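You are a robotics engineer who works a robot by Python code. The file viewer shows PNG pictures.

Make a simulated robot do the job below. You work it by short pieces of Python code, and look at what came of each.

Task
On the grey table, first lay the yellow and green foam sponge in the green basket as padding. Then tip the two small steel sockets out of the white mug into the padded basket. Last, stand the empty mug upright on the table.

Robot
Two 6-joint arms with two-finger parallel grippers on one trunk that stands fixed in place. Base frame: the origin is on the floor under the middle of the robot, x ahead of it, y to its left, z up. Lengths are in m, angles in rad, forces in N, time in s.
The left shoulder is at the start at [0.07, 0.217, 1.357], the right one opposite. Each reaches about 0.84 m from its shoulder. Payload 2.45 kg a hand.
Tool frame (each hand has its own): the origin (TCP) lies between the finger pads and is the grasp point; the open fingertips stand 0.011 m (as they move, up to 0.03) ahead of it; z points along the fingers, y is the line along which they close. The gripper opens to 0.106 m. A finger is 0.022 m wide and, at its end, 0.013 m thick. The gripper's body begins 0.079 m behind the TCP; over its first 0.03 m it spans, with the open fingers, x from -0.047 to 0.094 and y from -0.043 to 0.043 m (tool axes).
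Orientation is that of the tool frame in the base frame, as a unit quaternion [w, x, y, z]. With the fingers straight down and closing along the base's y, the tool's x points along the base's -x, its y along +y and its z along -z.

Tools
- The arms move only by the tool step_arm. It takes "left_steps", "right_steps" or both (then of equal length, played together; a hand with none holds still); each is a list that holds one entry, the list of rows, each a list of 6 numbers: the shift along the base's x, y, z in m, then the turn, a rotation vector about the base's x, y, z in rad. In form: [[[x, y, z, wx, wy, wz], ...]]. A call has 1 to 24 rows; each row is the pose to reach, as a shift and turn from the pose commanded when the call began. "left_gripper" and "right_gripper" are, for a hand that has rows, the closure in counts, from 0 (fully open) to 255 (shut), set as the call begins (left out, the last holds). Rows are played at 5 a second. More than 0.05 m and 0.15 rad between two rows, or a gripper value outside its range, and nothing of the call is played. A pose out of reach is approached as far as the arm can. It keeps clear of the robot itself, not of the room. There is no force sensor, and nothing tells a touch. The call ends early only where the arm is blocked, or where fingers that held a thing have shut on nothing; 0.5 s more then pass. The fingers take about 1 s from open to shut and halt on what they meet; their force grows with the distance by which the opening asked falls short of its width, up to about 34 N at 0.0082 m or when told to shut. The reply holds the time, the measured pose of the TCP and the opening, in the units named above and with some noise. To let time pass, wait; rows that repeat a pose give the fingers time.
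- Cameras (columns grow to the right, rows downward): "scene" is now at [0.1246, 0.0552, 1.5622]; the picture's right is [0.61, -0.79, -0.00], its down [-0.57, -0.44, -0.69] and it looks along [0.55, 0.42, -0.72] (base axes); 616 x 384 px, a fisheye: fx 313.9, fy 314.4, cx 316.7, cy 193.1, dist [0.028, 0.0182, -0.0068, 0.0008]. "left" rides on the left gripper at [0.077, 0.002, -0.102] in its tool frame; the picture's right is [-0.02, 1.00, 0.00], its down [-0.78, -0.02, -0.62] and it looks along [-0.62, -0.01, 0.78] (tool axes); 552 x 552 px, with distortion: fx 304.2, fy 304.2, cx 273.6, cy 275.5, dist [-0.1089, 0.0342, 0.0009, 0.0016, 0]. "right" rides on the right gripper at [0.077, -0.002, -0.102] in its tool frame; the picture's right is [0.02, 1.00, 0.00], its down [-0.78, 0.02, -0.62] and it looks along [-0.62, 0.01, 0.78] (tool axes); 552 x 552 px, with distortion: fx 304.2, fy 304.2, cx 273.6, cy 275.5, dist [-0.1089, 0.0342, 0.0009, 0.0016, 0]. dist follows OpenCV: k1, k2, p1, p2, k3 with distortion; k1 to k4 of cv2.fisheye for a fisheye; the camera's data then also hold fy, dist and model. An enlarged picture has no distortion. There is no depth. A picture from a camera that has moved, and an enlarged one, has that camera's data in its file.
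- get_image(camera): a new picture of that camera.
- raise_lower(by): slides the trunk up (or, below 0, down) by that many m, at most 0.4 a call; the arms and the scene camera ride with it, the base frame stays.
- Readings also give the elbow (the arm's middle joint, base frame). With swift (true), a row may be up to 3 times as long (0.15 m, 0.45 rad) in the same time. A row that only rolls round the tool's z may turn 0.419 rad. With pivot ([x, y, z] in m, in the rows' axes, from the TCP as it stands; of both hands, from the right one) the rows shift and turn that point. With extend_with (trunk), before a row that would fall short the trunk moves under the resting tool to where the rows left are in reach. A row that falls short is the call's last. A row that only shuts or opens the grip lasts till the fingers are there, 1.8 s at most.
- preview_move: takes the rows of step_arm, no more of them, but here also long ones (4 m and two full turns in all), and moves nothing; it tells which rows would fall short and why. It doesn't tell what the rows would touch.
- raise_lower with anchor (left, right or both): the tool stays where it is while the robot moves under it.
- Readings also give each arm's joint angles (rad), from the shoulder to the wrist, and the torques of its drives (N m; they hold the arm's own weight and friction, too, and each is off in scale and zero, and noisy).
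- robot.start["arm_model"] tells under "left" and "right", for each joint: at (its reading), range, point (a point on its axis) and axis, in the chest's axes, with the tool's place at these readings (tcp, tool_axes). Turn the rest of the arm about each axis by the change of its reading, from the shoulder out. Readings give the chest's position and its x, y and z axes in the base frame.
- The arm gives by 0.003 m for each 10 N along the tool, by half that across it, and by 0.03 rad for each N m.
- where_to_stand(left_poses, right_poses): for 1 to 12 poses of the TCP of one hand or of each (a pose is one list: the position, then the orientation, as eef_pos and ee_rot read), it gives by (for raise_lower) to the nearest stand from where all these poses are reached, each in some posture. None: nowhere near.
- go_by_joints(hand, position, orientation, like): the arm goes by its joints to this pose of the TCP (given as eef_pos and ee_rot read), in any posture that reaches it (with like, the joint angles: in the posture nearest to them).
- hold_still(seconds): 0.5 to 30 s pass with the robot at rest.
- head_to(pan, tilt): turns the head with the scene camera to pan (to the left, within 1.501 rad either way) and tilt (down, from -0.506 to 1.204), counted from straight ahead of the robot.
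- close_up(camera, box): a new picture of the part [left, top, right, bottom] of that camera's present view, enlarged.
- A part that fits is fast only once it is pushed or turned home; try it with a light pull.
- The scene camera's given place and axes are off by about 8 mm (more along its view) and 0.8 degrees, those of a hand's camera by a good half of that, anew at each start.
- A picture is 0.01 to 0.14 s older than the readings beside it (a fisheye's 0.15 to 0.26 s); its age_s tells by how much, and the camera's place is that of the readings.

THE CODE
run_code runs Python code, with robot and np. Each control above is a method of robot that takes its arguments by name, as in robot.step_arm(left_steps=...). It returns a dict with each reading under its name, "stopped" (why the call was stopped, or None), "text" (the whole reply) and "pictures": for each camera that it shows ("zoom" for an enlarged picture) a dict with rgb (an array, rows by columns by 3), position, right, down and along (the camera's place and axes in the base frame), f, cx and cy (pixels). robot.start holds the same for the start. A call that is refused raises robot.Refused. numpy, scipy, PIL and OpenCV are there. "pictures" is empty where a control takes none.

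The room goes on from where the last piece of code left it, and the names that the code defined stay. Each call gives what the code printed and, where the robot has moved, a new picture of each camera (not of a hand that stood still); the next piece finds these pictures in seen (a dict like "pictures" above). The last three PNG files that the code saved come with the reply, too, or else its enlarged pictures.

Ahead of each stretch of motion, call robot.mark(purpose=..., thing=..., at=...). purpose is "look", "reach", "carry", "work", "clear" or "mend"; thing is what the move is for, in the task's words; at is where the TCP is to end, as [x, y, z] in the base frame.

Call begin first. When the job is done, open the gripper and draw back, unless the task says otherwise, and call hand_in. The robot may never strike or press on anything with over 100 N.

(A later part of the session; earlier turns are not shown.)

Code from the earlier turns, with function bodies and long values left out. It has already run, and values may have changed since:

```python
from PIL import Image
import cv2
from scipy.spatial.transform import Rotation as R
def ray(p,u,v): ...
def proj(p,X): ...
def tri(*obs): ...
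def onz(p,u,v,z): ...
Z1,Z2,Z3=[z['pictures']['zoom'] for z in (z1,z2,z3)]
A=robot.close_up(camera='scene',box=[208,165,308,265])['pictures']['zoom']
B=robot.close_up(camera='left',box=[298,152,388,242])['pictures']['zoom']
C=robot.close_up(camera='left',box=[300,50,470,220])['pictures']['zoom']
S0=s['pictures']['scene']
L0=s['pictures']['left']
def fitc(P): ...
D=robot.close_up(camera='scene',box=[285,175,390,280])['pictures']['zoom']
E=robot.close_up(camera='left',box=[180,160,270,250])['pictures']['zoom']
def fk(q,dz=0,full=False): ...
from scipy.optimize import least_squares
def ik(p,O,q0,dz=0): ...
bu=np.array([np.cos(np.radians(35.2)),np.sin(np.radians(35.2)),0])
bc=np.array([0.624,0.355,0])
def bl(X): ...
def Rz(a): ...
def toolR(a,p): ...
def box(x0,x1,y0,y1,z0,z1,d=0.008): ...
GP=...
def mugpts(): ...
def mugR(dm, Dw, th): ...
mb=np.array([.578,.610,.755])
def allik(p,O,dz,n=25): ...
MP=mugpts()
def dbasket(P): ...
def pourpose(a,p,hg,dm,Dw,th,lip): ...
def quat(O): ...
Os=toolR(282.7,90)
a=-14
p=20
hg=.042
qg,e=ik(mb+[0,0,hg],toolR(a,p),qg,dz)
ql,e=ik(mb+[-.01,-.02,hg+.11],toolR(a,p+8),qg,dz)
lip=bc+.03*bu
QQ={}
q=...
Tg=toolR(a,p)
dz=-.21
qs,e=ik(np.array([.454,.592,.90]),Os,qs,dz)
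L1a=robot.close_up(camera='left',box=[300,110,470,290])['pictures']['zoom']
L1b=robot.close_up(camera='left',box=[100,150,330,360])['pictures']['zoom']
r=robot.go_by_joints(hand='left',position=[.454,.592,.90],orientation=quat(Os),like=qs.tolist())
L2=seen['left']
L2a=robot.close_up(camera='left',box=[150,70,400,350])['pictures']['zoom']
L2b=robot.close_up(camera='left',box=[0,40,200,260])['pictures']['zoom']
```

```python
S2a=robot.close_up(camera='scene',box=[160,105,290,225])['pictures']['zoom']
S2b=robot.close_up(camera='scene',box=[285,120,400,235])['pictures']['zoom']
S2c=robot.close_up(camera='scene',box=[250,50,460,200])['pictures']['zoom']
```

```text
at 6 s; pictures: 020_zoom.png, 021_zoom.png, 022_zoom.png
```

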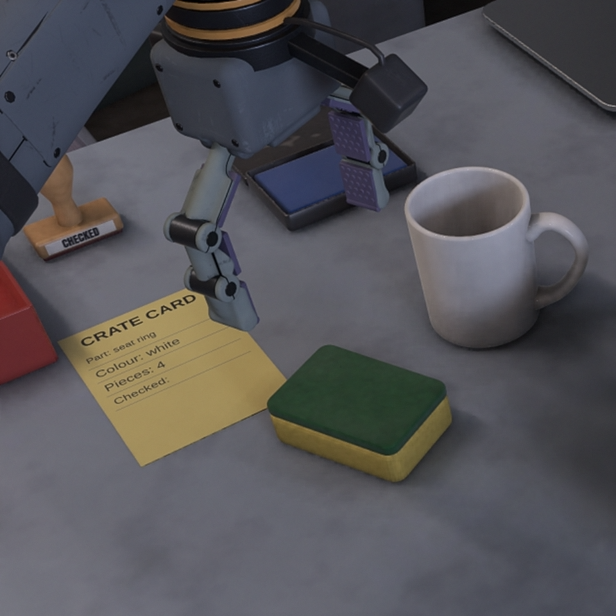

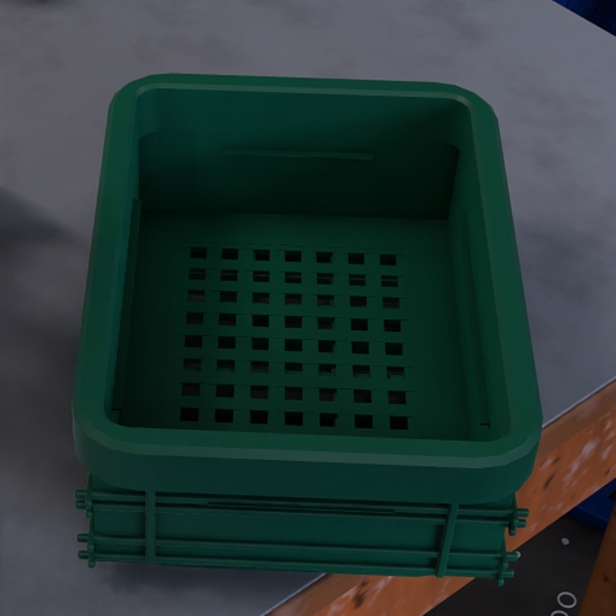

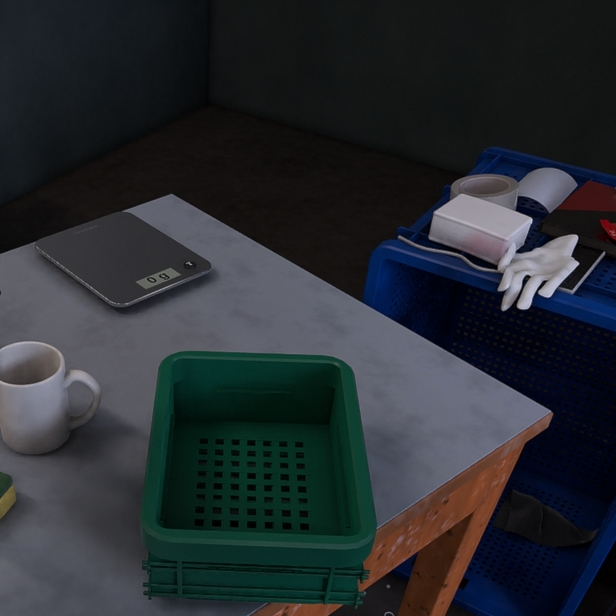

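```python
# (picture, camera, station, u, v)
F={
'cardA':[(C,'l',0,402,313),(L2a,'l',2,155,492),(A,'s',10,39,228)],
'cardB':[(C,'l',0,276,81),(L2a,'l',2,424,377),(Z1,'s',10,22,379),(S2a,'s',11,141,466)],
'cardC':[(C,'l',0,490,143),(L2a,'l',2,302,537),(S2a,'s',11,58,342)],
'cardD':[(C,'l',0,207,264),(L1a,'l',1,310,159),(L2a,'l',2,247,304)],
'tabA':[(L0,'l',0,184,309),(L1b,'l',1,169,537),(S2c,'s',11,552,412),(S0,'s',10,431,203)],
'tabB':[(L0,'l',0,394,341),(S2c,'s',11,172,194),(S0,'s',10,311,116)],
'hole1':[(E,'l',0,356,518),(L1b,'l',1,312,386),(D,'s',10,387,232),(S2b,'s',11,388,259)],
'hole2':[(L1b,'l',1,389,342),(D,'s',10,210,226),(S2b,'s',11,198,253)],
'rim':[(B,'l',0,300,318),(A,'s',10,357,162),(S2a,'s',11,467,204)],
'sp1':[(L2a,'l',2,156,63),(L1a,'l',1,114,275),(Z2,'l',0,176,245),(A,'s',10,339,381)],
'sp2':[(L2a,'l',2,346,53),(L1a,'l',1,95,145),(Z2,'l',0,157,126),(A,'s',10,272,479)],
'sp3':[(L2a,'l',2,337,309),(L1a,'l',1,303,93),(Z2,'l',0,332,78),(A,'s',10,119,414)],
'sp4':[(L2a,'l',2,189,312),(L1a,'l',1,303,230),(Z2,'l',0,342,203),(A,'s',10,190,324)],
}
def cor(p,e):
    M=np.c_[p['right'],p['down'],p['along']];q=dict(p)
    q['position']=p['position']+M@e[:3];M=M@cv2.Rodrigues(np.array(e[3:],float))[0]
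    q['right'],q['down'],q['along']=M.T;return q
def ba(F):
    names=list(F);X0=np.array([tri(*[(o[0],o[3],o[4]) for o in F[n]])[0] for n in names])
    st=sorted({o[2] for n in names for o in F[n]})
    def f(x):
        e={'l':x[:6],'s':x[6:12]};zt=x[12];es=x[13:13+6*len(st)].reshape(-1,6);X=x[13+6*len(st):].reshape(-1,3)
        r=[x[:3]/.003,x[3:6]/.006,x[6:9]/.007,x[9:12]/.01,(es/np.array([.0006]*3+[.0015]*3)).ravel()]
        for n,P in zip(names,X):
            for p_,c,k,u,v in F[n]:
                r.append((proj(cor(p_,e[c]+es[st.index(k)]),P)[0]-[u,v])/(3 if n[:2] in('sp','ri') else 1.2))
            if n[:3] in('car','tab'): r.append([(P[2]-zt)/.0007])
        return np.concatenate(r)
    o=least_squares(f,np.r_[np.zeros(12),.75,np.zeros(6*len(st)),X0.ravel()],x_scale=.003)
    sd=np.sqrt(np.diag(np.linalg.inv(o.jac.T@o.jac)))
    print('cost',o.cost,'eL',o.x[:6],'eS',o.x[6:12],'table',o.x[12],sd[12])
    XX=dict(zip(names,o.x[13+6*len(st):].reshape(-1,3)))
    for n in names: print(n,XX[n])
    return o.x[:6],o.x[6:12],o.x[12],XX
eL,eS,zt,XX=ba(F)
print(np.mean([XX['sp%d'%i] for i in(1,2,3,4)],0))
```

```text
cost 28.992614742857207 eL [ 0.0016 -0.0008 -0.0011 -0.0039 -0.0071 -0.0019] eS [ 0.0079 -0.002   0.0045  0.0001  0.0033 -0.0032] table 0.752509972279952 0.003703828686393565
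cardA [0.4891 0.7915 0.7524]
cardB [0.3526 0.6733 0.7526]
cardC [0.3878 0.8162 0.7527]
cardD [0.4537 0.6485 0.7524]
tabA [0.9735 0.1643 0.7525]
tabB [1.1451 0.8559 0.7525]
hole1 [0.7302 0.3568 0.7695]
hole2 [0.6582 0.4299 0.7886]
rim [0.5847 0.607  0.8459]
sp1 [0.5    0.5492 0.7834]
sp2 [0.4375 0.5349 0.7775]
sp3 [0.4159 0.6272 0.7806]
sp4 [0.4796 0.6421 0.7813]
[0.4582 0.5883 0.7807]
at 6 s; pictures: none, as the robot has not moved
```

```python
F['hole2']=[(L1b,'l',1,389,342),(D,'s',10,240,227),(S2b,'s',11,230,254)]
eL,eS,zt,XX=ba(F)
print(np.mean([XX['sp%d'%i] for i in(1,2,3,4)],0))
Sc=cor(S2a,eS);t=onz(Sc,391,453,.78)
for z in(.745,.75,.755):print(z,proj(Sc,[t[0],t[1],z]))
Lc=cor(L2a,eL);Q=np.array([onz(Lc,*q,.78) for q in[(156,63),(346,53),(337,309),(189,312)]]);print(Q,Q.mean(0))
d=Q[2]+Q[3]-Q[0]-Q[1];print(np.degrees(np.arctan2(d[1],d[0])),np.linalg.norm(d)/2,np.linalg.norm(Q[0]-Q[1]))
P=np.array(r['left_eef_pos']);O=R.from_quat(np.roll(r['left_ee_rot'],-1)).as_matrix()
print('tips',proj(Sc,[P+O@[0,y,.011] for y in(-.058,.058)]),proj(cor(L2,eL),[P+O@[x,y,.011] for y in(-.053,.053) for x in (-.011,.011)]))
```

```text
cost 5.347095896576855 eL [ 0.0007  0.0004 -0.0009 -0.0013 -0.0047 -0.0014] eS [ 0.0056  0.0018  0.0056  0.0028  0.004  -0.0024] table 0.750296757556409 0.003724929701597663
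cardA [0.4892 0.7939 0.7502]
cardB [0.3518 0.6751 0.7503]
cardC [0.3872 0.8186 0.7504]
cardD [0.4539 0.65   0.7503]
tabA [0.9737 0.1652 0.7503]
tabB [1.1468 0.8584 0.7503]
hole1 [0.7297 0.3579 0.7679]
hole2 [0.6811 0.4277 0.7679]
rim [0.5846 0.6083 0.8439]
sp1 [0.5002 0.55   0.7824]
sp2 [0.4374 0.5356 0.7765]
sp3 [0.4157 0.6284 0.7794]
sp4 [0.4797 0.6434 0.78  ]
[0.4582 0.5894 0.7796]
0.745 [[401.1894 492.2252]]
0.75 [[399.7581 486.7652]]
0.755 [[398.314  481.2561]]
[[0.5005 0.5507 0.78  ]
 [0.4381 0.5354 0.78  ]
 [0.4159 0.6289 0.78  ]
 [0.4797 0.6432 0.78  ]] [0.4586 0.5895 0.78  ]
103.00894197154483 0.09546323811963134 0.06428144161346916
tips [[371.0296 202.5785]
 [241.8339 319.2296]] [[160.0913 271.5449]
 [147.8628 232.2262]
 [380.5696 268.1263]
 [390.19   227.7166]]
at 6 s; pictures: none, as the robot has not moved
```

```python
cmdP=np.array([.454,.592,.90]);cmdO=Os.copy()
def rows_of(poses): return [np.r_[P-cmdP,R.from_matrix(O@cmdO.T).as_rotvec()].tolist() for P,O in poses]
def meas(r): return np.array(r['left_eef_pos']),R.from_quat(np.roll(r['left_ee_rot'],-1)).as_matrix()
def play(poses,g=None):
    global cmdP,cmdO,r
    kw={} if g is None else {'left_gripper':int(g)}
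    r=robot.step_arm(left_steps=[rows_of(poses)],**kw)
    cmdP,cmdO=np.array(poses[-1][0]),poses[-1][1]
    P,O=meas(r)
    print('t',r['t'],'stop',r['stopped'],'P',P,'err',P-cmdP,R.from_matrix(O@cmdO.T).as_rotvec(),'w',r['left_width'],'q',r['left_joint angles'],'tq',r['left_joint torques'],'chest',r['chest position'][2])
    if r['stopped']: print(r['text']); raise RuntimeError('stopped')
    return r
def line(P1,O1,n,P0=None,O0=None):
    P0=cmdP if P0 is None else P0;O0=cmdO if O0 is None else O0
    w=R.from_matrix(O1@O0.T).as_rotvec();out=[]
    for i in range(1,n+1):
        t=i/n;t=.5-.5*np.cos(np.pi*t)
        out.append((P0+(np.array(P1)-P0)*t,R.from_rotvec(w*t).as_matrix()@O0))
    return out
robot.mark(purpose='reach',thing='yellow and green foam sponge',at=[.458,.5895,.782])
play(line([.458,.5895,.782],toolR(283,90),8),50)
```

```text
t 8.1 stop None P [0.457  0.5879 0.7825] err [-0.001  -0.0016  0.0005] [-0.0041 -0.0019  0.0013] w 0.0849 q [0.346, 0.948, 0.0, 1.148, 0.876, -1.651, 1.459] tq [10.26, 14.86, 0.28, 5.35, 0.01, 0.11, 0.14] chest 1.1473
at 8 s; pictures: scene, left
```

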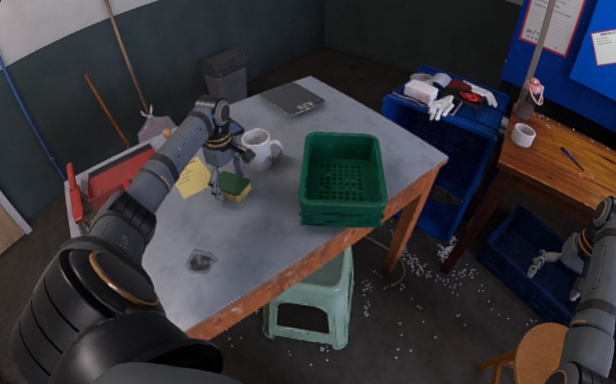

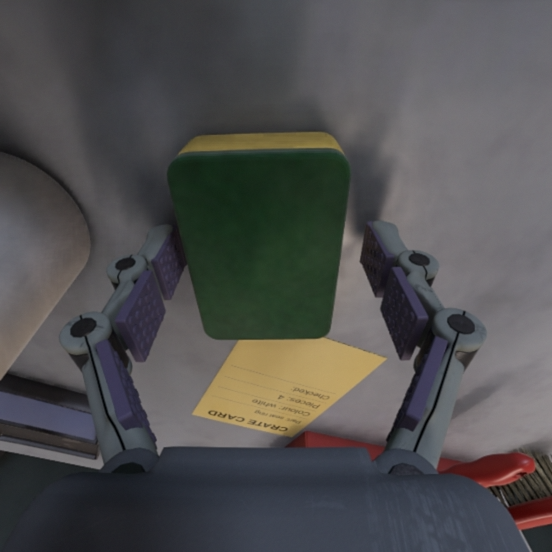

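```python
L3=seen['left']
F['cardA'].append((L3,'l',3,192,413));F['cardB'].append((L3,'l',3,388,358))
eL,eS,zt,XX=ba(F)
Lc=cor(L3,eL);Q=np.array([onz(Lc,*q,.78) for q in[(163,153),(353,148),(330,338),(206,340)]]);print(Q,Q.mean(0))
play([(np.array([.4605,.590,.782]),cmdO)],116)
from scipy.interpolate import PchipInterpolator
def spline(keys,ts,n,ease=True):
    f=PchipInterpolator(ts,np.array(keys,float));u=np.arange(1,n+1)/n
    if ease: u=u-0.6*np.sin(2*np.pi*u)/(2*np.pi)
    return f(ts[0]+u*(ts[-1]-ts[0]))
if 0.055<r['left_width']<0.068:
    robot.mark(purpose='carry',thing='yellow and green foam sponge',at=[.629,.352,.80])
    K=spline([[.4605,.590,.782,283,90],[.468,.578,.86,280,89],[.53,.48,.905,255,86],[.629,.352,.89,215.2,90]],[0,.25,.55,1],14)
    play([(k[:3],toolR(k[3],k[4])) for k in K])
```

```text
cost 7.0450997640385955 eL [ 0.0016  0.0005 -0.0008 -0.0016 -0.0056 -0.0027] eS [ 0.0049  0.0013  0.0057  0.0026  0.0047 -0.0028] table 0.7505246327419357 0.0032676597257781316
cardA [0.4894 0.7939 0.7502]
cardB [0.3519 0.675  0.7507]
cardC [0.3872 0.8184 0.7506]
cardD [0.4539 0.65   0.7506]
tabA [0.9744 0.1654 0.7506]
tabB [1.1467 0.8583 0.7505]
hole1 [0.7299 0.3581 0.7681]
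hole2 [0.6813 0.428  0.768 ]
rim [0.5847 0.6085 0.8441]
sp1 [0.5001 0.5501 0.783 ]
sp2 [0.4374 0.5356 0.7771]
sp3 [0.4157 0.6283 0.7799]
sp4 [0.4796 0.6433 0.7805]
[[0.5026 0.5502 0.78  ]
 [0.4394 0.5357 0.78  ]
 [0.4167 0.6301 0.78  ]
 [0.4811 0.6457 0.78  ]] [0.4599 0.5904 0.78  ]
t 9.0 stop None P [0.4597 0.589  0.7832] err [-0.0008 -0.001   0.0012] [-0.0044  0.0009  0.0013] w 0.0588 q [0.368, 0.935, 0.0, 1.129, 0.857, -1.656, 1.445] tq [10.36, 13.79, 0.23, 4.75, -0.17, 0.05, 0.1] chest 1.1473
Traceback (most recent call last):
  File "code16", line 15, in <module>
    play([(k[:3],toolR(k[3],k[4])) for k in K])
    ~~~~^^^^^^^^^^^^^^^^^^^^^^^^^^^^^^^^^^^^^^^
  File "code15", line 8, in play
    r=robot.step_arm(left_steps=[rows_of(poses)],**kw)
Refused: row 7 steps farther than a row can; nothing moved
at 9 s; pictures: scene, left
```

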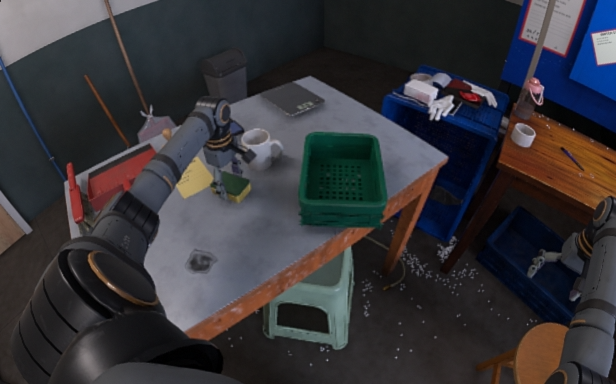

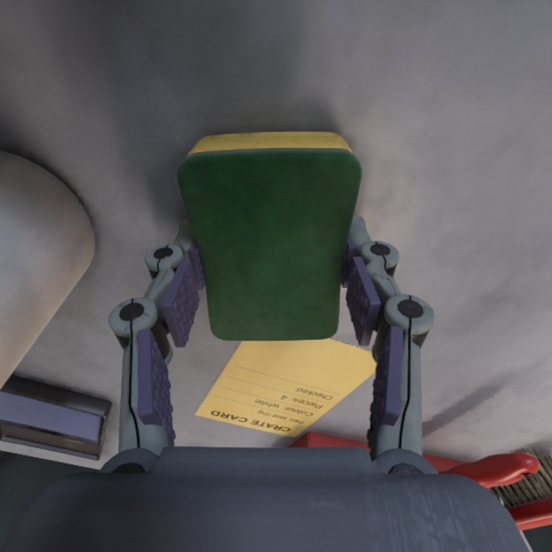

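```python
Dc,Z3c,S2bc,L1bc=cor(D,eS),cor(Z3,eL),cor(S2b,eS),cor(L1b,eL)
IN=[tri((Dc,153,80),(Z3c,487,396),(S2bc,136,86))[0],tri((Dc,468,88),(Z3c,305,503),(S2bc,475,94))[0],tri((Dc,485,462),(Z3c,67,269),(S2bc,517,442))[0],tri((Dc,123,447),(Z3c,260,113),(S2bc,104,426))[0]]
IN=np.array(IN);print(IN,IN.mean(0));d=IN[0]+IN[1]-IN[2]-IN[3];BA=np.degrees(np.arctan2(d[1],d[0]));print(BA,np.linalg.norm(d)/2)
bc=np.r_[IN.mean(0)[:2],0];bu=Rz(BA)[:,0];bv=Rz(BA)[:,1]
def steps(poses):
    pp=[(cmdP,cmdO)]+list(poses)
    return max(np.linalg.norm(b[0]-a[0]) for a,b in zip(pp,pp[1:])),max(R.from_matrix(b[1]@a[1].T).magnitude() for a,b in zip(pp,pp[1:]))
K=spline([[.4605,.590,.782,283,90],[.468,.578,.86,280,89],[.53,.48,.905,255,86],[bc[0],bc[1],.87,BA+180,90]],[0,.25,.55,1],18)
poses=[(k[:3],toolR(k[3],k[4])) for k in K];print(steps(poses))
print(robot.preview_move(left_steps=[rows_of(poses)])['text'])
```

```text
[[0.6806 0.4905 0.8512]
 [0.7816 0.3476 0.8502]
 [0.5788 0.2134 0.8499]
 [0.4829 0.3539 0.8488]] [0.631  0.3514 0.85  ]
34.07092734945288 0.2417500400969258
(np.float64(0.04336840357360081), 0.1595229929428966)
left hand would fall short: row 9, 10, 11, 12, 13, 14, 15, 16 (row 9: joint 5 at its end (1 is at the shoulder); short by 0.019 m and 0.07 rad; another posture of the arm reaches the last pose; with extend_with the robot looks for a place from which the rows are in reach)
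at 9 s; pictures: scene
```

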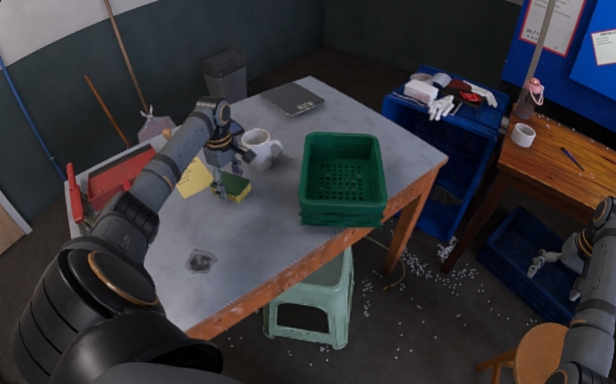

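```python
K=spline([[.4605,.590,.782,283,90],[.468,.578,.855,277,92],[.535,.48,.90,254,100],[bc[0],bc[1],.86,BA+180,90]],[0,.25,.55,1],18)
poses=[(k[:3],toolR(k[3],k[4])) for k in K];print(steps(poses))
SPT=box(-.048,.048,-.045,.045,0,.032)
print([round(dbasket(P+SPT@O.T),3) for P,O in poses])
pv=robot.preview_move(left_steps=[rows_of(poses)]);print(pv['text'])
```

```text
(np.float64(0.04438619413908809), 0.14527610886695516)
[np.float64(0.132), np.float64(0.131), np.float64(0.13), np.float64(0.127), np.float64(0.123), np.float64(0.116), np.float64(0.097), np.float64(0.062), np.float64(0.021), np.float64(0.008), np.float64(0.007), np.float64(0.004), np.float64(0.0), np.float64(0.0), np.float64(0.004), np.float64(0.018), np.float64(0.03), np.float64(0.039)]
left hand would fall short: row 10, 11 (row 10: joint 5 at its end (1 is at the shoulder); short by 0.013 m and 0.035 rad; another posture of the arm reaches the last pose; with extend_with the robot looks for a place from which the rows are in reach)
at 9 s; pictures: scene
```

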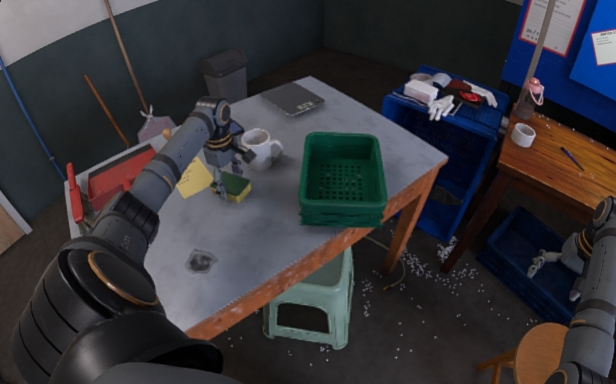

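```python
def lean(deg,az=30): return R.from_rotvec(-np.radians(deg)*Rz(az)[:,1]).as_matrix()
def ikpath(poses,q=None):
    q=np.array(r['left_joint angles']) if q is None else q;out=[];es=[]
    for P,O in poses:
        q,e=ik(P,O,q,dz);out.append(q);es.append(e)
    return np.array(out),max(es)
K=spline([[.4605,.590,.782,283,0],[.468,.578,.86,277,3],[.535,.485,.918,254,17],[.61,.38,.912,227,11],[bc[0],bc[1],.855,BA+180,0]],[0,.22,.48,.73,1],20)
poses=[(k[:3],lean(k[4])@toolR(k[3],90)) for k in K];st=steps(poses);print(st)
cl=min(dbasket(P+SPT@O.T) for P,O in poses);Qs,e=ikpath(poses);print(cl,e,Qs[:,5].min())
pv=robot.preview_move(left_steps=[rows_of(poses)]);print(pv['text'])
if 'fall short' not in pv['text'] and cl>.018 and st[0]<.05 and st[1]<.15:
    robot.mark(purpose='carry',thing='yellow and green foam sponge',at=[bc[0],bc[1],.801])
    play(poses)
```

```text
(np.float64(0.04709912872447788), 0.16404206146122607)
0.017357978293262244 1.6660518467557525e-06 -1.9647197485034087
every row is in reach
at 9 s; pictures: scene
```

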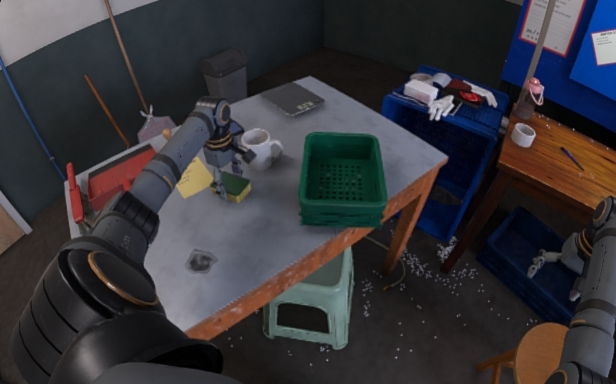

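```python
K=spline([[.4605,.590,.782,283,0],[.468,.578,.865,275,4],[.535,.485,.925,253,18],[.612,.378,.918,228,11],[bc[0],bc[1],.85,BA+180,0]],[0,.2,.47,.74,1],22)
poses=[(k[:3],lean(k[4])@toolR(k[3],90)) for k in K];st=steps(poses);print(st)
cl=min(dbasket(P+SPT@O.T) for P,O in poses);Qs,e=ikpath(poses);print(cl,e,Qs[:,5].min())
pv=robot.preview_move(left_steps=[rows_of(poses)]);print(pv['text'])
if 'fall short' not in pv['text'] and cl>.018 and st[0]<.05 and st[1]<.15:
    robot.mark(purpose='carry',thing='yellow and green foam sponge',at=[bc[0],bc[1],.801])
    play(poses)
```

```text
(np.float64(0.0409089835317657), 0.12904132856281647)
0.02335907749587207 8.067461238608482e-06 -1.9741316492350158
every row is in reach
t 14.0 stop None P [0.6299 0.3505 0.8497] err [-0.0011 -0.0009 -0.0003] [-0.0013 -0.0025  0.0021] w 0.0588 q [0.913, 0.269, 0.0, 0.969, 0.175, -1.89, 0.436] tq [18.64, 2.64, 0.26, 7.5, -0.15, -0.06, 0.13] chest 1.1465
at 14 s; pictures: scene, left
```

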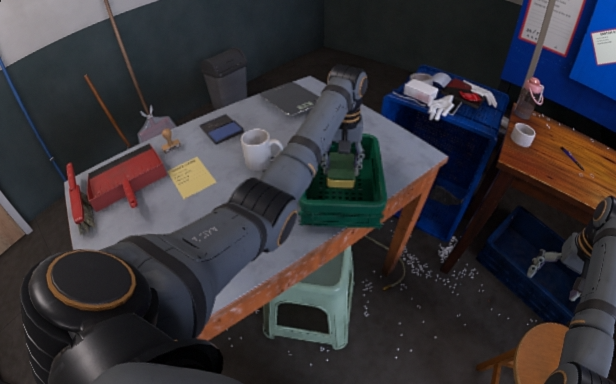

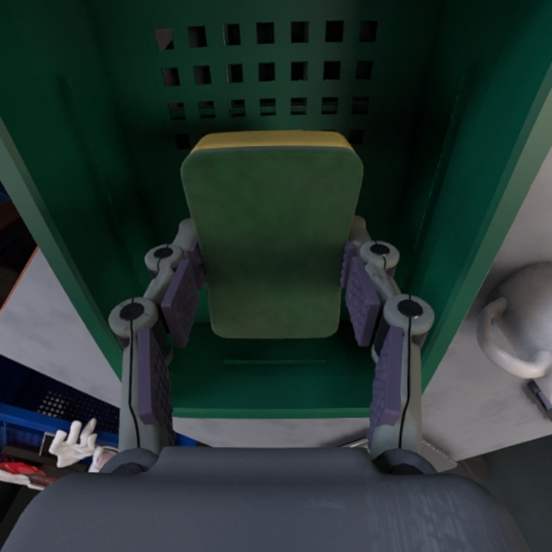

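```python
L4=seen['left'];Lc=cor(L4,eL);Ec=cor(E,eL)
for a_,b_ in[((165,39),(65,207)),((368,31),(265,51)),((267,107),(226,204)),((176,110),(127,276))]:
    print(tri((Lc,*a_),(Ec,*b_)))
for z in(.76,.765,.77,.775):
    print(z,np.linalg.norm(onz(Lc,165,39,z)-onz(Lc,368,31,z)),np.linalg.norm(onz(Ec,65,207,z)-onz(Ec,265,51,z)))
```

```text
(array([0.5903, 0.2594, 0.761 ]), [6.8364088044387805e-06, 6.836408804346203e-06])
(array([0.5312, 0.3453, 0.7651]), [0.00033902103703237977, 0.0003390210370323833])
(array([0.5898, 0.3223, 0.7628]), [0.0002799177632650022, 0.000279917763265054])
(array([0.62  , 0.278 , 0.7596]), [0.00011606803293865125, 0.0001160680329385257])
0.76 0.10600737863103729 0.10300427121578078
0.765 0.1032702564241766 0.10222822736717077
0.77 0.10053313421731604 0.10145218351856078
0.775 0.09779601201045525 0.10067613966995084
at 14 s; pictures: none, as the robot has not moved
```

```python
play(line([bc[0],bc[1],.7995],cmdO,5))
robot.mark(purpose='clear',thing='yellow and green foam sponge',at=[bc[0],bc[1],.7995])
play([(cmdP,cmdO)],45)
mc=XX['rim'][:2]
print(fitc([onz(cor(B,eL),*q,0.845) for q in [(183,325),(313,211),(417,305),(290,424),(215,257),(385,380)]]))
for z in(.84,.845,.85):print(z,fitc([onz(cor(L2b,eL),*q,z) for q in [(40,218),(150,247),(250,330),(303,440),(275,510),(200,535),(80,500),(0,443)]]))
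for z in(.80,.81):
  h=onz(cor(S2a,eS),588,245,z);print(z,h,np.linalg.norm(h[:2]-mc),np.degrees(np.arctan2(*(h[:2]-mc)[::-1])))
h=tri((cor(S2a,eS),556,218),(cor(L1a,eL),124,510),(cor(B,eL),143,395))[0];print(h,np.degrees(np.arctan2(*(h[:2]-mc)[::-1])))
print('base',fitc([onz(cor(L2b,eL),*q,.756) for q in [(260,161),(330,185),(390,245),(412,320)]]))
```

```text
t 15.3 stop None P [0.6308 0.3524 0.7995] err [-0.0002  0.001   0.    ] [-0.0019 -0.0006  0.0021] w 0.0588 q [0.876, 0.26, 0.0, 0.88, 0.171, -1.766, 0.428] tq [17.66, 3.53, 0.18, 7.82, -0.1, 0.1, 0.1] chest 1.1465
t 16.1 stop None P [0.6295 0.3519 0.7993] err [-0.0015  0.0005 -0.0002] [ 0.     -0.      0.0021] w 0.0868 q [0.874, 0.258, 0.0, 0.88, 0.169, -1.765, 0.428] tq [18.09, 3.04, 0.29, 7.68, -0.11, 0.0, 0.08] chest 1.1465
(array([0.5853, 0.609 ]), np.float64(0.039923948101796974), array([0.0402, 0.0397, 0.04  , 0.0395, 0.0399, 0.0402]))
0.84 (array([0.5902, 0.6122]), np.float64(0.04102602779553134), array([0.0405, 0.0414, 0.0409, 0.0414, 0.0407, 0.0409, 0.0408, 0.0415]))
0.845 (array([0.5863, 0.6092]), np.float64(0.03977412712064021), array([0.0393, 0.0401, 0.0397, 0.0401, 0.0395, 0.0397, 0.0395, 0.0403]))
0.85 (array([0.5825, 0.6063]), np.float64(0.03852222644575403), array([0.038 , 0.0389, 0.0384, 0.0389, 0.0383, 0.0384, 0.0383, 0.039 ]))
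0.8 [0.6411 0.559  0.8   ] 0.07501625374852078 -41.27240185015031
0.81 [0.6317 0.5498 0.81  ] 0.07524081294321425 -51.308850219209965
[0.6143 0.5583 0.8381] -59.50203250368048
base (array([0.5849, 0.6074]), np.float64(0.03771213346523974), array([0.0378, 0.0376, 0.0378, 0.0377]))
at 16 s; pictures: scene, left
```

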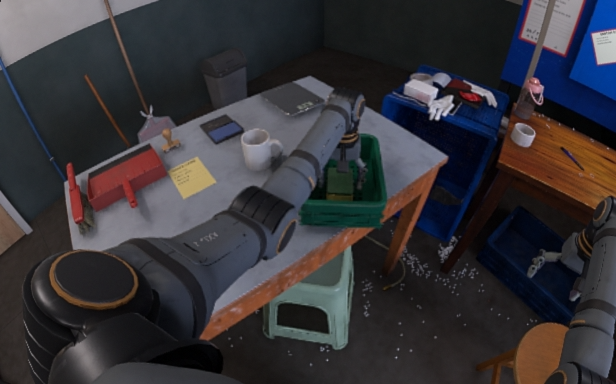

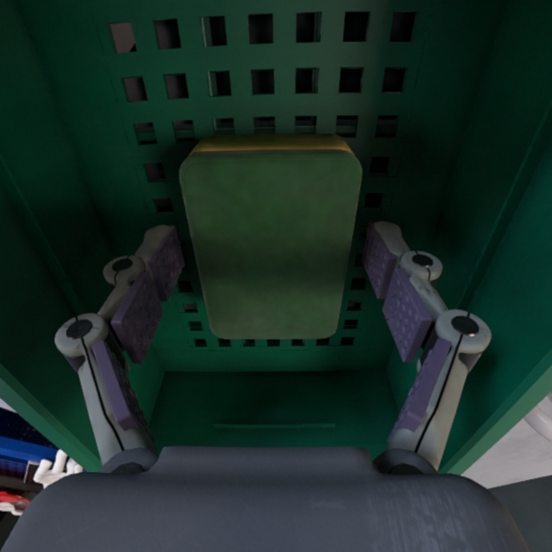

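```python
L5=seen['left']
mb=np.array([.5855,.6088,.7505]);a=-13;p=21;hg=.044;dz=-.21
Tg=toolR(a,p);tg=np.array([0,0,hg])-.003*Rz(a)[:,0];Pg=mb+tg
qg,e=ik(Pg,Tg,qg,dz);print('grasp',qg,e)
Ppre=Pg-.08*Tg[:,2]+[0,0,.01]
qp,e=ik(Ppre,Tg,qg,dz);print('pre',Ppre,qp,e,fk(qp,dz,True)[2][3:])
def dmug(P):
    from scipy.spatial import cKDTree
    return cKDTree(mb+MP).query(P)[0].min()
K=spline([[bc[0],bc[1],.7995,BA+180,90,0],[bc[0],bc[1]+.003,.875,BA+184,90,8],[.59,.42,.93,245,88,24],[.51,.53,.92,300,62,26],[.495,.61,.865,338,30,7],[*Ppre,360+a,p,0]],[0,.14,.32,.58,.85,1],32)
poses=[(k[:3],lean(k[5],45)@toolR(k[3],k[4])) for k in K];print(steps(poses))
Qs,e=ikpath(poses);print(e)
for (P,O),q in zip(poses,Qs): print(P,q.round(2),round(dbasket(P+GP@O.T),3),round(dmug(P+GP@O.T),3),round((P+GP@O.T)[:,2].min(),3))
```

```text
grasp [ 0.351   0.8743  0.      0.6545  2.1617 -0.8662  1.5193] 1.7855296841845335e-06
pre [0.5098 0.6263 0.8332] [-0.2426  1.2121  0.      1.041   2.8372 -0.7077  1.3932] 4.665421397364609e-06 [array([0.0728, 0.4954, 1.0384]), array([0.1382, 0.5681, 0.9942]), array([0.3124, 0.6718, 0.9109]), array([0.3624, 0.6603, 0.8912])]
(np.float64(0.028983916843306395), 0.22455239582440034)
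0.02822051916321191
[0.631  0.3514 0.8075] [ 0.9   0.25  0.    0.86  0.15 -1.76  0.43] 0.009 0.12 0.785
[0.631  0.3515 0.8158] [ 0.89  0.25  0.    0.89  0.15 -1.78  0.43] 0.009 0.121 0.793
[0.631  0.3516 0.8248] [ 0.89  0.25  0.    0.93  0.14 -1.8   0.44] 0.009 0.122 0.802
[0.631  0.3519 0.8346] [ 0.88  0.26  0.    0.97  0.14 -1.82  0.45] 0.008 0.125 0.812
[0.631  0.3523 0.8453] [ 0.88  0.26  0.    1.01  0.13 -1.84  0.46] 0.009 0.128 0.822
[0.631  0.3529 0.8569] [ 0.87  0.26  0.    1.05  0.12 -1.86  0.48] 0.016 0.132 0.833
[0.631  0.3538 0.8688] [ 0.87  0.25  0.    1.1   0.1  -1.88  0.5 ] 0.025 0.137 0.845
[0.6305 0.3556 0.8809] [ 0.86  0.25  0.    1.16  0.08 -1.9   0.53] 0.025 0.14 0.856
[0.6263 0.3631 0.8947] [ 0.83  0.27  0.    1.25  0.06 -1.91  0.58] 0.026 0.139 0.87
[0.6179 0.3768 0.9093] [ 0.78  0.3   0.    1.35  0.06 -1.92  0.67] 0.032 0.137 0.884
[0.6062 0.3952 0.9222] [ 0.73  0.36  0.    1.46  0.09 -1.93  0.79] 0.042 0.134 0.894
[0.5934 0.4149 0.9296] [ 0.68  0.43  0.    1.54  0.15 -1.92  0.94] 0.049 0.13 0.898
[0.5802 0.4335 0.9298] [ 0.64  0.53  0.    1.57  0.27 -1.91  1.11] 0.052 0.122 0.896
[0.5632 0.4543 0.9288] [ 0.58  0.67  0.    1.6   0.48 -1.88  1.33] 0.061 0.116 0.892
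[0.5446 0.4764 0.9271] [ 0.48  0.87  0.    1.62  0.77 -1.76  1.58] 0.069 0.108 0.887
[0.5273 0.4984 0.9247] [ 0.3   1.14  0.    1.62  1.14 -1.5   1.8 ] 0.085 0.089 0.883
[0.5144 0.5189 0.9219] [-0.09  1.57  0.    1.59  1.66 -1.    1.89] 0.101 0.077 0.877
[0.5082 0.5367 0.9184] [-0.14  1.57  0.    1.47  1.85 -0.91  1.82] 0.109 0.069 0.872
[0.5041 0.5536 0.9117] [-0.22  1.57  0.    1.35  2.13 -0.83  1.68] 0.115 0.059 0.867
[0.5007 0.5693 0.9025] [-0.32  1.57  0.    1.25  2.45 -0.79  1.5 ] 0.121 0.048 0.861
[0.4982 0.5831 0.8924] [-0.42  1.57  0.    1.18  2.75 -0.77  1.35] 0.127 0.038 0.855
[0.4964 0.5944 0.8824] [-0.43  1.52  0.    1.15  2.86 -0.78  1.32] 0.132 0.03 0.85
[0.4954 0.6031 0.8734] [-0.39  1.44  0.    1.12  2.86 -0.78  1.34] 0.136 0.029 0.844
[0.495  0.6093 0.8659] [-0.36  1.39  0.    1.09  2.86 -0.78  1.35] 0.139 0.029 0.84
[0.4956 0.6137 0.8598] [-0.33  1.35  0.    1.08  2.86 -0.77  1.36] 0.141 0.029 0.835
[0.4972 0.6172 0.8544] [-0.31  1.32  0.    1.07  2.86 -0.76  1.37] 0.141 0.028 0.832
[0.4993 0.62   0.8496] [-0.3   1.29  0.    1.06  2.86 -0.75  1.37] 0.142 0.028 0.828
[0.5016 0.6221 0.8455] [-0.29  1.27  0.    1.06  2.86 -0.74  1.37] 0.142 0.028 0.825
[0.5038 0.6237 0.8419] [-0.28  1.25  0.    1.05  2.86 -0.73  1.38] 0.141 0.028 0.822
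[0.5059 0.6248 0.8387] [-0.27  1.24  0.    1.05  2.86 -0.72  1.38] 0.141 0.028 0.82
[0.5079 0.6257 0.8359] [-0.26  1.23  0.    1.05  2.86 -0.71  1.38] 0.14 0.028 0.817
[0.5098 0.6263 0.8332] [-0.24  1.21  0.    1.04  2.84 -0.71  1.39] 0.14 0.028 0.815
at 16 s; pictures: none, as the robot has not moved
```

```python
MH=.095;DW=BA-180
def from_lip(th,u,lz,v=0):
    M=mugR(a,DW,th);base=bc+u*bu+v*bv+[0,0,lz]-M@(Rz(a)@[.04,0,MH]);return base+M@tg,M@Tg
def rep(poses,q):
    Qs,e=ikpath(poses,q);print('ikerr',e)
    for (P,O),q in zip(poses,Qs):
        M=O@Tg.T;base=P-M@tg;pts=fk(q,dz,True)[2];X=base+MP@M.T
        fa=np.linspace(pts[3],pts[5],12)
        print(P,q.round(2),'tilt',round(np.degrees(np.arccos(min(1,M[2,2])))),'grip',round(dbasket(P+GP@O.T),3),'mug',round(dbasket(X),3),'low',round(X[:,2].min(),3),'arm',round(dbasket(fa),3),'elb',pts[3].round(2))
    return Qs
Pe,Oe=from_lip(92,.008,.845);print(Pe)
# x y z yaw tilt side
keys=[[*Pg,0,0,-60],[Pg[0]-.002,Pg[1]-.006,.86,-2,2,-60],[.595,.53,.94,-30,25,-55],[.62,.44,.955,-75,55,-40],[.655,.385,.94,-116,76,-14],[*Pe,DW-a,92,0]]
def kpose(k):
    M=Rz(k[3])@R.from_rotvec(np.radians(k[4])*Rz(a+k[5])[:,1]).as_matrix();return k[:3],M@Tg
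K=spline(keys,[0,.12,.35,.6,.82,1],32)
cp=[kpose(k) for k in K]
Qs=rep(cp,qg)
rep([from_lip(*x) for x in((98,.018,.828),(105,.027,.82),(112,.03,.818),(120,.033,.82),(128,.035,.828),(135,.035,.84))],Qs[-1]);
```

```text
[0.6786 0.3836 0.8898]
ikerr 1.5580720070161626e-05
[0.5821 0.6094 0.8022] [ 0.32  0.89  0.    0.7   2.17 -0.85  1.55] tilt 0 grip 0.085 mug 0.062 low 0.758 arm 0.282 elb [0.16 0.45 0.98]
[0.5816 0.6091 0.8102] [ 0.29  0.91  0.    0.75  2.18 -0.83  1.58] tilt 0 grip 0.085 mug 0.062 low 0.766 arm 0.286 elb [0.15 0.45 0.98]
[0.5813 0.6086 0.8189] [ 0.26  0.94  0.    0.8   2.19 -0.82  1.61] tilt 0 grip 0.085 mug 0.062 low 0.775 arm 0.29 elb [0.14 0.46 0.98]
[0.581  0.6078 0.8285] [ 0.24  0.96  0.    0.84  2.19 -0.81  1.64] tilt 1 grip 0.085 mug 0.061 low 0.784 arm 0.293 elb [0.14 0.46 0.99]
[0.5807 0.6067 0.8391] [ 0.21  0.99  0.    0.89  2.2  -0.79  1.67] tilt 1 grip 0.084 mug 0.06 low 0.794 arm 0.296 elb [0.13 0.46 0.99]
[0.5806 0.6051 0.8505] [ 0.19  1.02  0.    0.93  2.2  -0.78  1.7 ] tilt 1 grip 0.083 mug 0.059 low 0.806 arm 0.299 elb [0.13 0.47 1.  ]
[0.5806 0.603  0.8622] [ 0.17  1.05  0.    0.97  2.21 -0.78  1.73] tilt 2 grip 0.082 mug 0.059 low 0.817 arm 0.302 elb [0.12 0.47 1.  ]
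[0.5811 0.5985 0.8753] [ 0.15  1.08  0.    1.01  2.19 -0.78  1.75] tilt 4 grip 0.081 mug 0.058 low 0.829 arm 0.304 elb [0.12 0.48 1.01]
[0.5825 0.5902 0.8899] [ 0.16  1.11  0.    1.05  2.16 -0.81  1.77] tilt 6 grip 0.08 mug 0.057 low 0.842 arm 0.307 elb [0.12 0.48 1.02]
[0.5848 0.5781 0.9053] [ 0.19  1.12  0.    1.08  2.09 -0.87  1.77] tilt 10 grip 0.077 mug 0.054 low 0.856 arm 0.31 elb [0.12 0.48 1.03]
[0.5879 0.5628 0.9202] [ 0.25  1.12  0.    1.1   1.99 -0.96  1.75] tilt 15 grip 0.075 mug 0.053 low 0.868 arm 0.312 elb [0.13 0.48 1.03]
[0.5915 0.5456 0.9327] [ 0.33  1.1   0.    1.11  1.88 -1.07  1.71] tilt 20 grip 0.072 mug 0.052 low 0.878 arm 0.313 elb [0.14 0.48 1.03]
[0.5952 0.5289 0.9403] [ 0.42  1.05  0.    1.11  1.76 -1.18  1.64] tilt 25 grip 0.068 mug 0.049 low 0.885 arm 0.312 elb [0.16 0.48 1.02]
[0.5992 0.5118 0.945 ] [ 0.51  1.    0.    1.09  1.65 -1.3   1.55] tilt 31 grip 0.064 mug 0.046 low 0.888 arm 0.305 elb [0.17 0.47 1.02]
[0.6036 0.4932 0.949 ] [ 0.61  0.94  0.    1.08  1.52 -1.42  1.44] tilt 37 grip 0.06 mug 0.045 low 0.891 arm 0.294 elb [0.19 0.46 1.02]
[0.6086 0.4741 0.9522] [ 0.7   0.87  0.    1.07  1.39 -1.53  1.31] tilt 43 grip 0.056 mug 0.043 low 0.894 arm 0.281 elb [0.22 0.44 1.02]
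[0.6141 0.4561 0.9543] [ 0.77  0.8   0.    1.06  1.26 -1.62  1.18] tilt 49 grip 0.054 mug 0.042 low 0.893 arm 0.268 elb [0.24 0.43 1.02]
[0.6199 0.4403 0.955 ] [ 0.84  0.74  0.    1.05  1.13 -1.7   1.05] tilt 55 grip 0.053 mug 0.039 low 0.89 arm 0.256 elb [0.25 0.42 1.02]
[0.6265 0.4252 0.9541] [ 0.89  0.66  0.    1.04  0.99 -1.76  0.93] tilt 60 grip 0.053 mug 0.038 low 0.886 arm 0.245 elb [0.27 0.4  1.02]
[0.634  0.4102 0.9518] [ 0.94  0.59  0.    1.03  0.83 -1.81  0.81] tilt 64 grip 0.054 mug 0.037 low 0.883 arm 0.235 elb [0.29 0.38 1.03]
[0.6414 0.3977 0.9485] [ 0.98  0.51  0.    1.03  0.67 -1.85  0.71] tilt 68 grip 0.055 mug 0.038 low 0.879 arm 0.228 elb [0.3  0.36 1.03]
[0.6481 0.3891 0.9447] [ 0.99  0.45  0.    1.03  0.53 -1.86  0.63] tilt 72 grip 0.057 mug 0.038 low 0.876 arm 0.223 elb [0.31 0.35 1.03]
[0.6539 0.3852 0.9408] [ 1.    0.41  0.    1.04  0.43 -1.85  0.57] tilt 75 grip 0.057 mug 0.037 low 0.873 arm 0.219 elb [0.31 0.34 1.02]
[0.6586 0.3846 0.9363] [ 0.99  0.38  0.    1.06  0.34 -1.83  0.52] tilt 78 grip 0.055 mug 0.034 low 0.869 arm 0.215 elb [0.32 0.33 1.02]
[0.6627 0.3843 0.9302] [ 0.97  0.36  0.    1.07  0.28 -1.81  0.49] tilt 81 grip 0.052 mug 0.031 low 0.864 arm 0.21 elb [0.32 0.32 1.01]
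[0.6661 0.384  0.9235] [ 0.95  0.34  0.    1.09  0.22 -1.78  0.46] tilt 83 grip 0.047 mug 0.027 low 0.858 arm 0.205 elb [0.31 0.32 1.01]
[0.6691 0.3838 0.9167] [ 0.93  0.32  0.    1.1   0.17 -1.75  0.45] tilt 85 grip 0.043 mug 0.025 low 0.853 arm 0.201 elb [0.31 0.31 1.  ]
[0.6715 0.3837 0.9104] [ 0.91  0.3   0.    1.11  0.13 -1.73  0.44] tilt 87 grip 0.04 mug 0.023 low 0.847 arm 0.197 elb [0.31 0.31 1.  ]
[0.6736 0.3836 0.9046] [ 0.9   0.29  0.    1.12  0.09 -1.7   0.43] tilt 88 grip 0.037 mug 0.023 low 0.842 arm 0.193 elb [0.31 0.3  0.99]
[0.6755 0.3836 0.8993] [ 0.88  0.28  0.    1.12  0.06 -1.68  0.43] tilt 90 grip 0.034 mug 0.023 low 0.838 arm 0.19 elb [0.31 0.3  0.99]
[0.6771 0.3836 0.8945] [ 0.87  0.27  0.    1.13  0.03 -1.66  0.43] tilt 91 grip 0.032 mug 0.021 low 0.833 arm 0.186 elb [0.31 0.3  0.98]
[0.6786 0.3836 0.8898] [ 0.86  0.26  0.    1.13  0.01 -1.64  0.43] tilt 92 grip 0.031 mug 0.018 low 0.829 arm 0.183 elb [0.31 0.29 0.98]
ikerr 8.841952907292104e-10
[0.6828 0.3864 0.8777] [ 0.77  0.25  0.    1.21 -0.03 -1.54  0.45] tilt 98 grip 0.028 mug 0.009 low 0.816 arm 0.169 elb [0.29 0.29 0.96]
[0.6849 0.3878 0.8747] [ 0.69  0.24  0.    1.31 -0.09 -1.44  0.48] tilt 105 grip 0.025 mug 0.003 low 0.812 arm 0.159 elb [0.28 0.29 0.94]
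[0.6817 0.3856 0.877 ] [ 0.59  0.23  0.    1.42 -0.17 -1.36  0.51] tilt 112 grip 0.025 mug 0.007 low 0.813 arm 0.152 elb [0.26 0.28 0.92]
[0.6771 0.3825 0.8827] [ 0.5   0.21  0.    1.52 -0.26 -1.25  0.55] tilt 120 grip 0.015 mug 0.02 low 0.819 arm 0.146 elb [0.23 0.28 0.91]
[0.6713 0.3787 0.8933] [ 0.42  0.18  0.    1.61 -0.38 -1.15  0.59] tilt 128 grip 0.004 mug 0.023 low 0.827 arm 0.143 elb [0.21 0.27 0.89]
[0.6647 0.3741 0.9065] [ 0.35  0.16  0.    1.67 -0.48 -1.05  0.64] tilt 135 grip 0.0 mug 0.024 low 0.839 arm 0.142 elb [0.2  0.26 0.88]
at 16 s; pictures: none, as the robot has not moved
```

```python
Tpre=toolR(-22,26);Ppre=mb+[0,0,hg]-.088*Tpre[:,2]+[0,0,.003]
qp,e=ik(Ppre,Tpre,qg,dz);print('pre',Ppre,qp,e)
Pl=np.array([bc[0]-.003,bc[1]+.003,.895]);Ol=lean(7)@toolR(BA+182,90)
lift=line(Pl,Ol,5)
ql,e=ik(Pl,Ol,r['left_joint angles'],dz);print(ql,e)
qm,e=ik(np.array([.545,.50,.925]),fk((ql+qp)/2,dz)[1],(ql+qp)/2,dz);print(qm,e,fk((ql+qp)/2,dz)[0])
from scipy.interpolate import CubicSpline
n=22;u=np.arange(1,n+1)/n;u=u-0.35*np.sin(2*np.pi*u)/(2*np.pi)
Qs=CubicSpline([0,.5,1],[ql,qm,qp])(u)
poses=[fk(q,dz) for q in Qs];poses=[(P,R.from_matrix(O).as_matrix()) for P,O in poses];poses[-1]=(Ppre,Tpre)
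print(steps(lift+poses))
for (P,O),q in zip(poses,Qs): print(P,q.round(2),round(dbasket(P+GP@O.T),3),round(dmug(P+GP@O.T),3),round((P+GP@O.T)[:,2].min(),3))
```

```text
pre [0.5122 0.6384 0.8361] [ 0.1641  1.0939  0.      0.7335  2.2946 -1.0767  1.5464] 6.64234330197433e-09
[ 0.8803  0.2776  0.      1.159   0.1472 -1.937   0.4848] 4.080201782764471e-14
[ 0.7146  0.9127  0.      0.9776  1.3351 -1.7873  1.104 ] 4.371307714094159e-09 [0.5661 0.4256 0.7677]
(np.float64(0.02954023062835777), 0.13802517884789653)
[0.6225 0.3688 0.8967] [ 0.88  0.33  0.    1.15  0.22 -1.94  0.53] 0.022 0.134 0.871
[0.6166 0.3829 0.8987] [ 0.88  0.38  0.    1.14  0.3  -1.95  0.57] 0.02 0.125 0.872
[0.61   0.3971 0.9009] [ 0.88  0.43  0.    1.13  0.39 -1.95  0.62] 0.021 0.117 0.873
[0.6026 0.4114 0.9035] [ 0.87  0.49  0.    1.12  0.48 -1.95  0.66] 0.024 0.111 0.873
[0.5944 0.4259 0.9064] [ 0.87  0.55  0.    1.1   0.58 -1.95  0.72] 0.029 0.107 0.874
[0.5854 0.4402 0.9096] [ 0.86  0.61  0.    1.09  0.69 -1.94  0.78] 0.039 0.103 0.875
[0.5761 0.454  0.9131] [ 0.84  0.67  0.    1.07  0.81 -1.93  0.84] 0.049 0.099 0.876
[0.5669 0.467  0.9166] [ 0.82  0.74  0.    1.05  0.94 -1.91  0.9 ] 0.053 0.098 0.877
[0.5582 0.479  0.9199] [ 0.79  0.8   0.    1.03  1.07 -1.87  0.97] 0.059 0.098 0.878
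[0.5508 0.4899 0.9229] [ 0.76  0.86  0.    1.    1.2  -1.84  1.04] 0.068 0.098 0.88
[0.545 0.5   0.925] [ 0.71  0.91  0.    0.98  1.34 -1.79  1.1 ] 0.077 0.098 0.882
[0.541  0.5098 0.9259] [ 0.67  0.96  0.    0.95  1.46 -1.73  1.17] 0.086 0.093 0.883
[0.5386 0.5199 0.9252] [ 0.62  1.    0.    0.92  1.59 -1.67  1.23] 0.095 0.084 0.883
[0.5374 0.5306 0.9224] [ 0.56  1.03  0.    0.9   1.7  -1.6   1.28] 0.1 0.074 0.882
[0.5369 0.5424 0.9173] [ 0.51  1.05  0.    0.87  1.81 -1.53  1.33] 0.102 0.063 0.879
[0.5364 0.5551 0.91  ] [ 0.45  1.07  0.    0.85  1.91 -1.45  1.38] 0.105 0.053 0.875
[0.5352 0.5685 0.9007] [ 0.4   1.08  0.    0.82  1.99 -1.38  1.41] 0.108 0.045 0.868
[0.5332 0.5823 0.8898] [ 0.35  1.09  0.    0.8   2.07 -1.32  1.45] 0.113 0.039 0.86
[0.5299 0.5963 0.8777] [ 0.3   1.09  0.    0.78  2.13 -1.25  1.48] 0.12 0.022 0.851
[0.5255 0.6102 0.8648] [ 0.25  1.1   0.    0.77  2.19 -1.19  1.5 ] 0.129 0.003 0.841
[0.5196 0.6241 0.851 ] [ 0.21  1.1   0.    0.75  2.24 -1.13  1.53] 0.14 0.01 0.829
[0.5122 0.6384 0.8361] [ 0.16  1.09  0.    0.73  2.29 -1.08  1.55] 0.153 0.029 0.817
at 16 s; pictures: none, as the robot has not moved
```

```python
Pl=np.array([bc[0]-.003,bc[1]+.003,.903]);Ol=lean(8)@toolR(BA+182,90)
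lift=line(Pl,Ol,5);ql,e=ik(Pl,Ol,ql,dz)
q8=CubicSpline([0,.5,1],[ql,qm,qp])(.8)
q8,e=ik(np.array([.512,.595,.90]),fk(q8,dz)[1],q8,dz);print(q8,e)
Qs=CubicSpline([0,.5,.8,1],[ql,qm,q8,qp])(u)
poses=[fk(q,dz) for q in Qs];poses=[(P,R.from_matrix(O).as_matrix()) for P,O in poses];poses[-1]=(Ppre,Tpre)
st=steps(lift+poses);print(st,Qs.min(0),Qs.max(0))
cb=min(dbasket(P+GP@O.T) for P,O in poses);cm=min(dmug(P+GP@O.T) for P,O in poses);print(cb,cm)
pv=robot.preview_move(left_steps=[rows_of(lift[-1:]+poses)]);print(pv['text'])
if 'fall short' not in pv['text'] and min(cb,cm)>.02 and st[0]<.05 and st[1]<.15:
    robot.mark(purpose='clear',thing='yellow and green foam sponge',at=Pl.tolist())
    play(lift)
    L6=robot.get_image(camera='left')['pictures']['left']
    robot.mark(purpose='reach',thing='white mug',at=Pg.tolist())
    play(poses,0)
```

```text
[ 0.5294  1.0785  0.      0.6413  1.8868 -1.5336  1.2718] 5.41877328125591e-13
(np.float64(0.032010118682287175), 0.14229522088198496) [ 0.1641  0.3279  0.      0.631   0.2347 -1.9227  0.5616] [ 0.8523  1.0975  0.      1.3075  2.2946 -1.0767  1.5464]
0.028885608020927933 0.019938139744110746
every row is in reach
at 16 s; pictures: scene
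```

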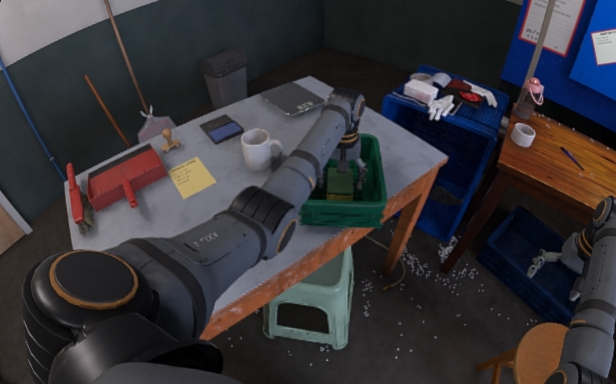

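```python
robot.mark(purpose='clear',thing='yellow and green foam sponge',at=Pl.tolist())
play(lift)
L6=robot.get_image(camera='left')['pictures']['left']
robot.mark(purpose='reach',thing='white mug',at=Pg.tolist())
play(poses,0)
Image.fromarray(L6['rgb']).save('l6.png')
```

```text
t 18.0 stop None P [0.6277 0.3543 0.9043] err [-0.0003 -0.0001  0.0013] [-0.0005  0.0045  0.0027] w 0.0868 q [0.866, 0.283, 0.0, 1.225, 0.15, -1.969, 0.496] tq [17.83, 3.69, 0.14, 7.02, -0.21, 0.22, 0.08] chest 1.1465
t 24.0 stop None P [0.5114 0.6382 0.8364] err [-0.0008 -0.0002  0.0003] [-0.0002  0.0027  0.0014] w 0.1057 q [0.093, 1.124, 0.0, 0.787, 2.363, -1.042, 1.546] tq [8.04, 17.75, 0.21, 2.77, 1.04, -0.08, 0.04] chest 1.1462
at 24 s; pictures: scene, left, l6.png
```

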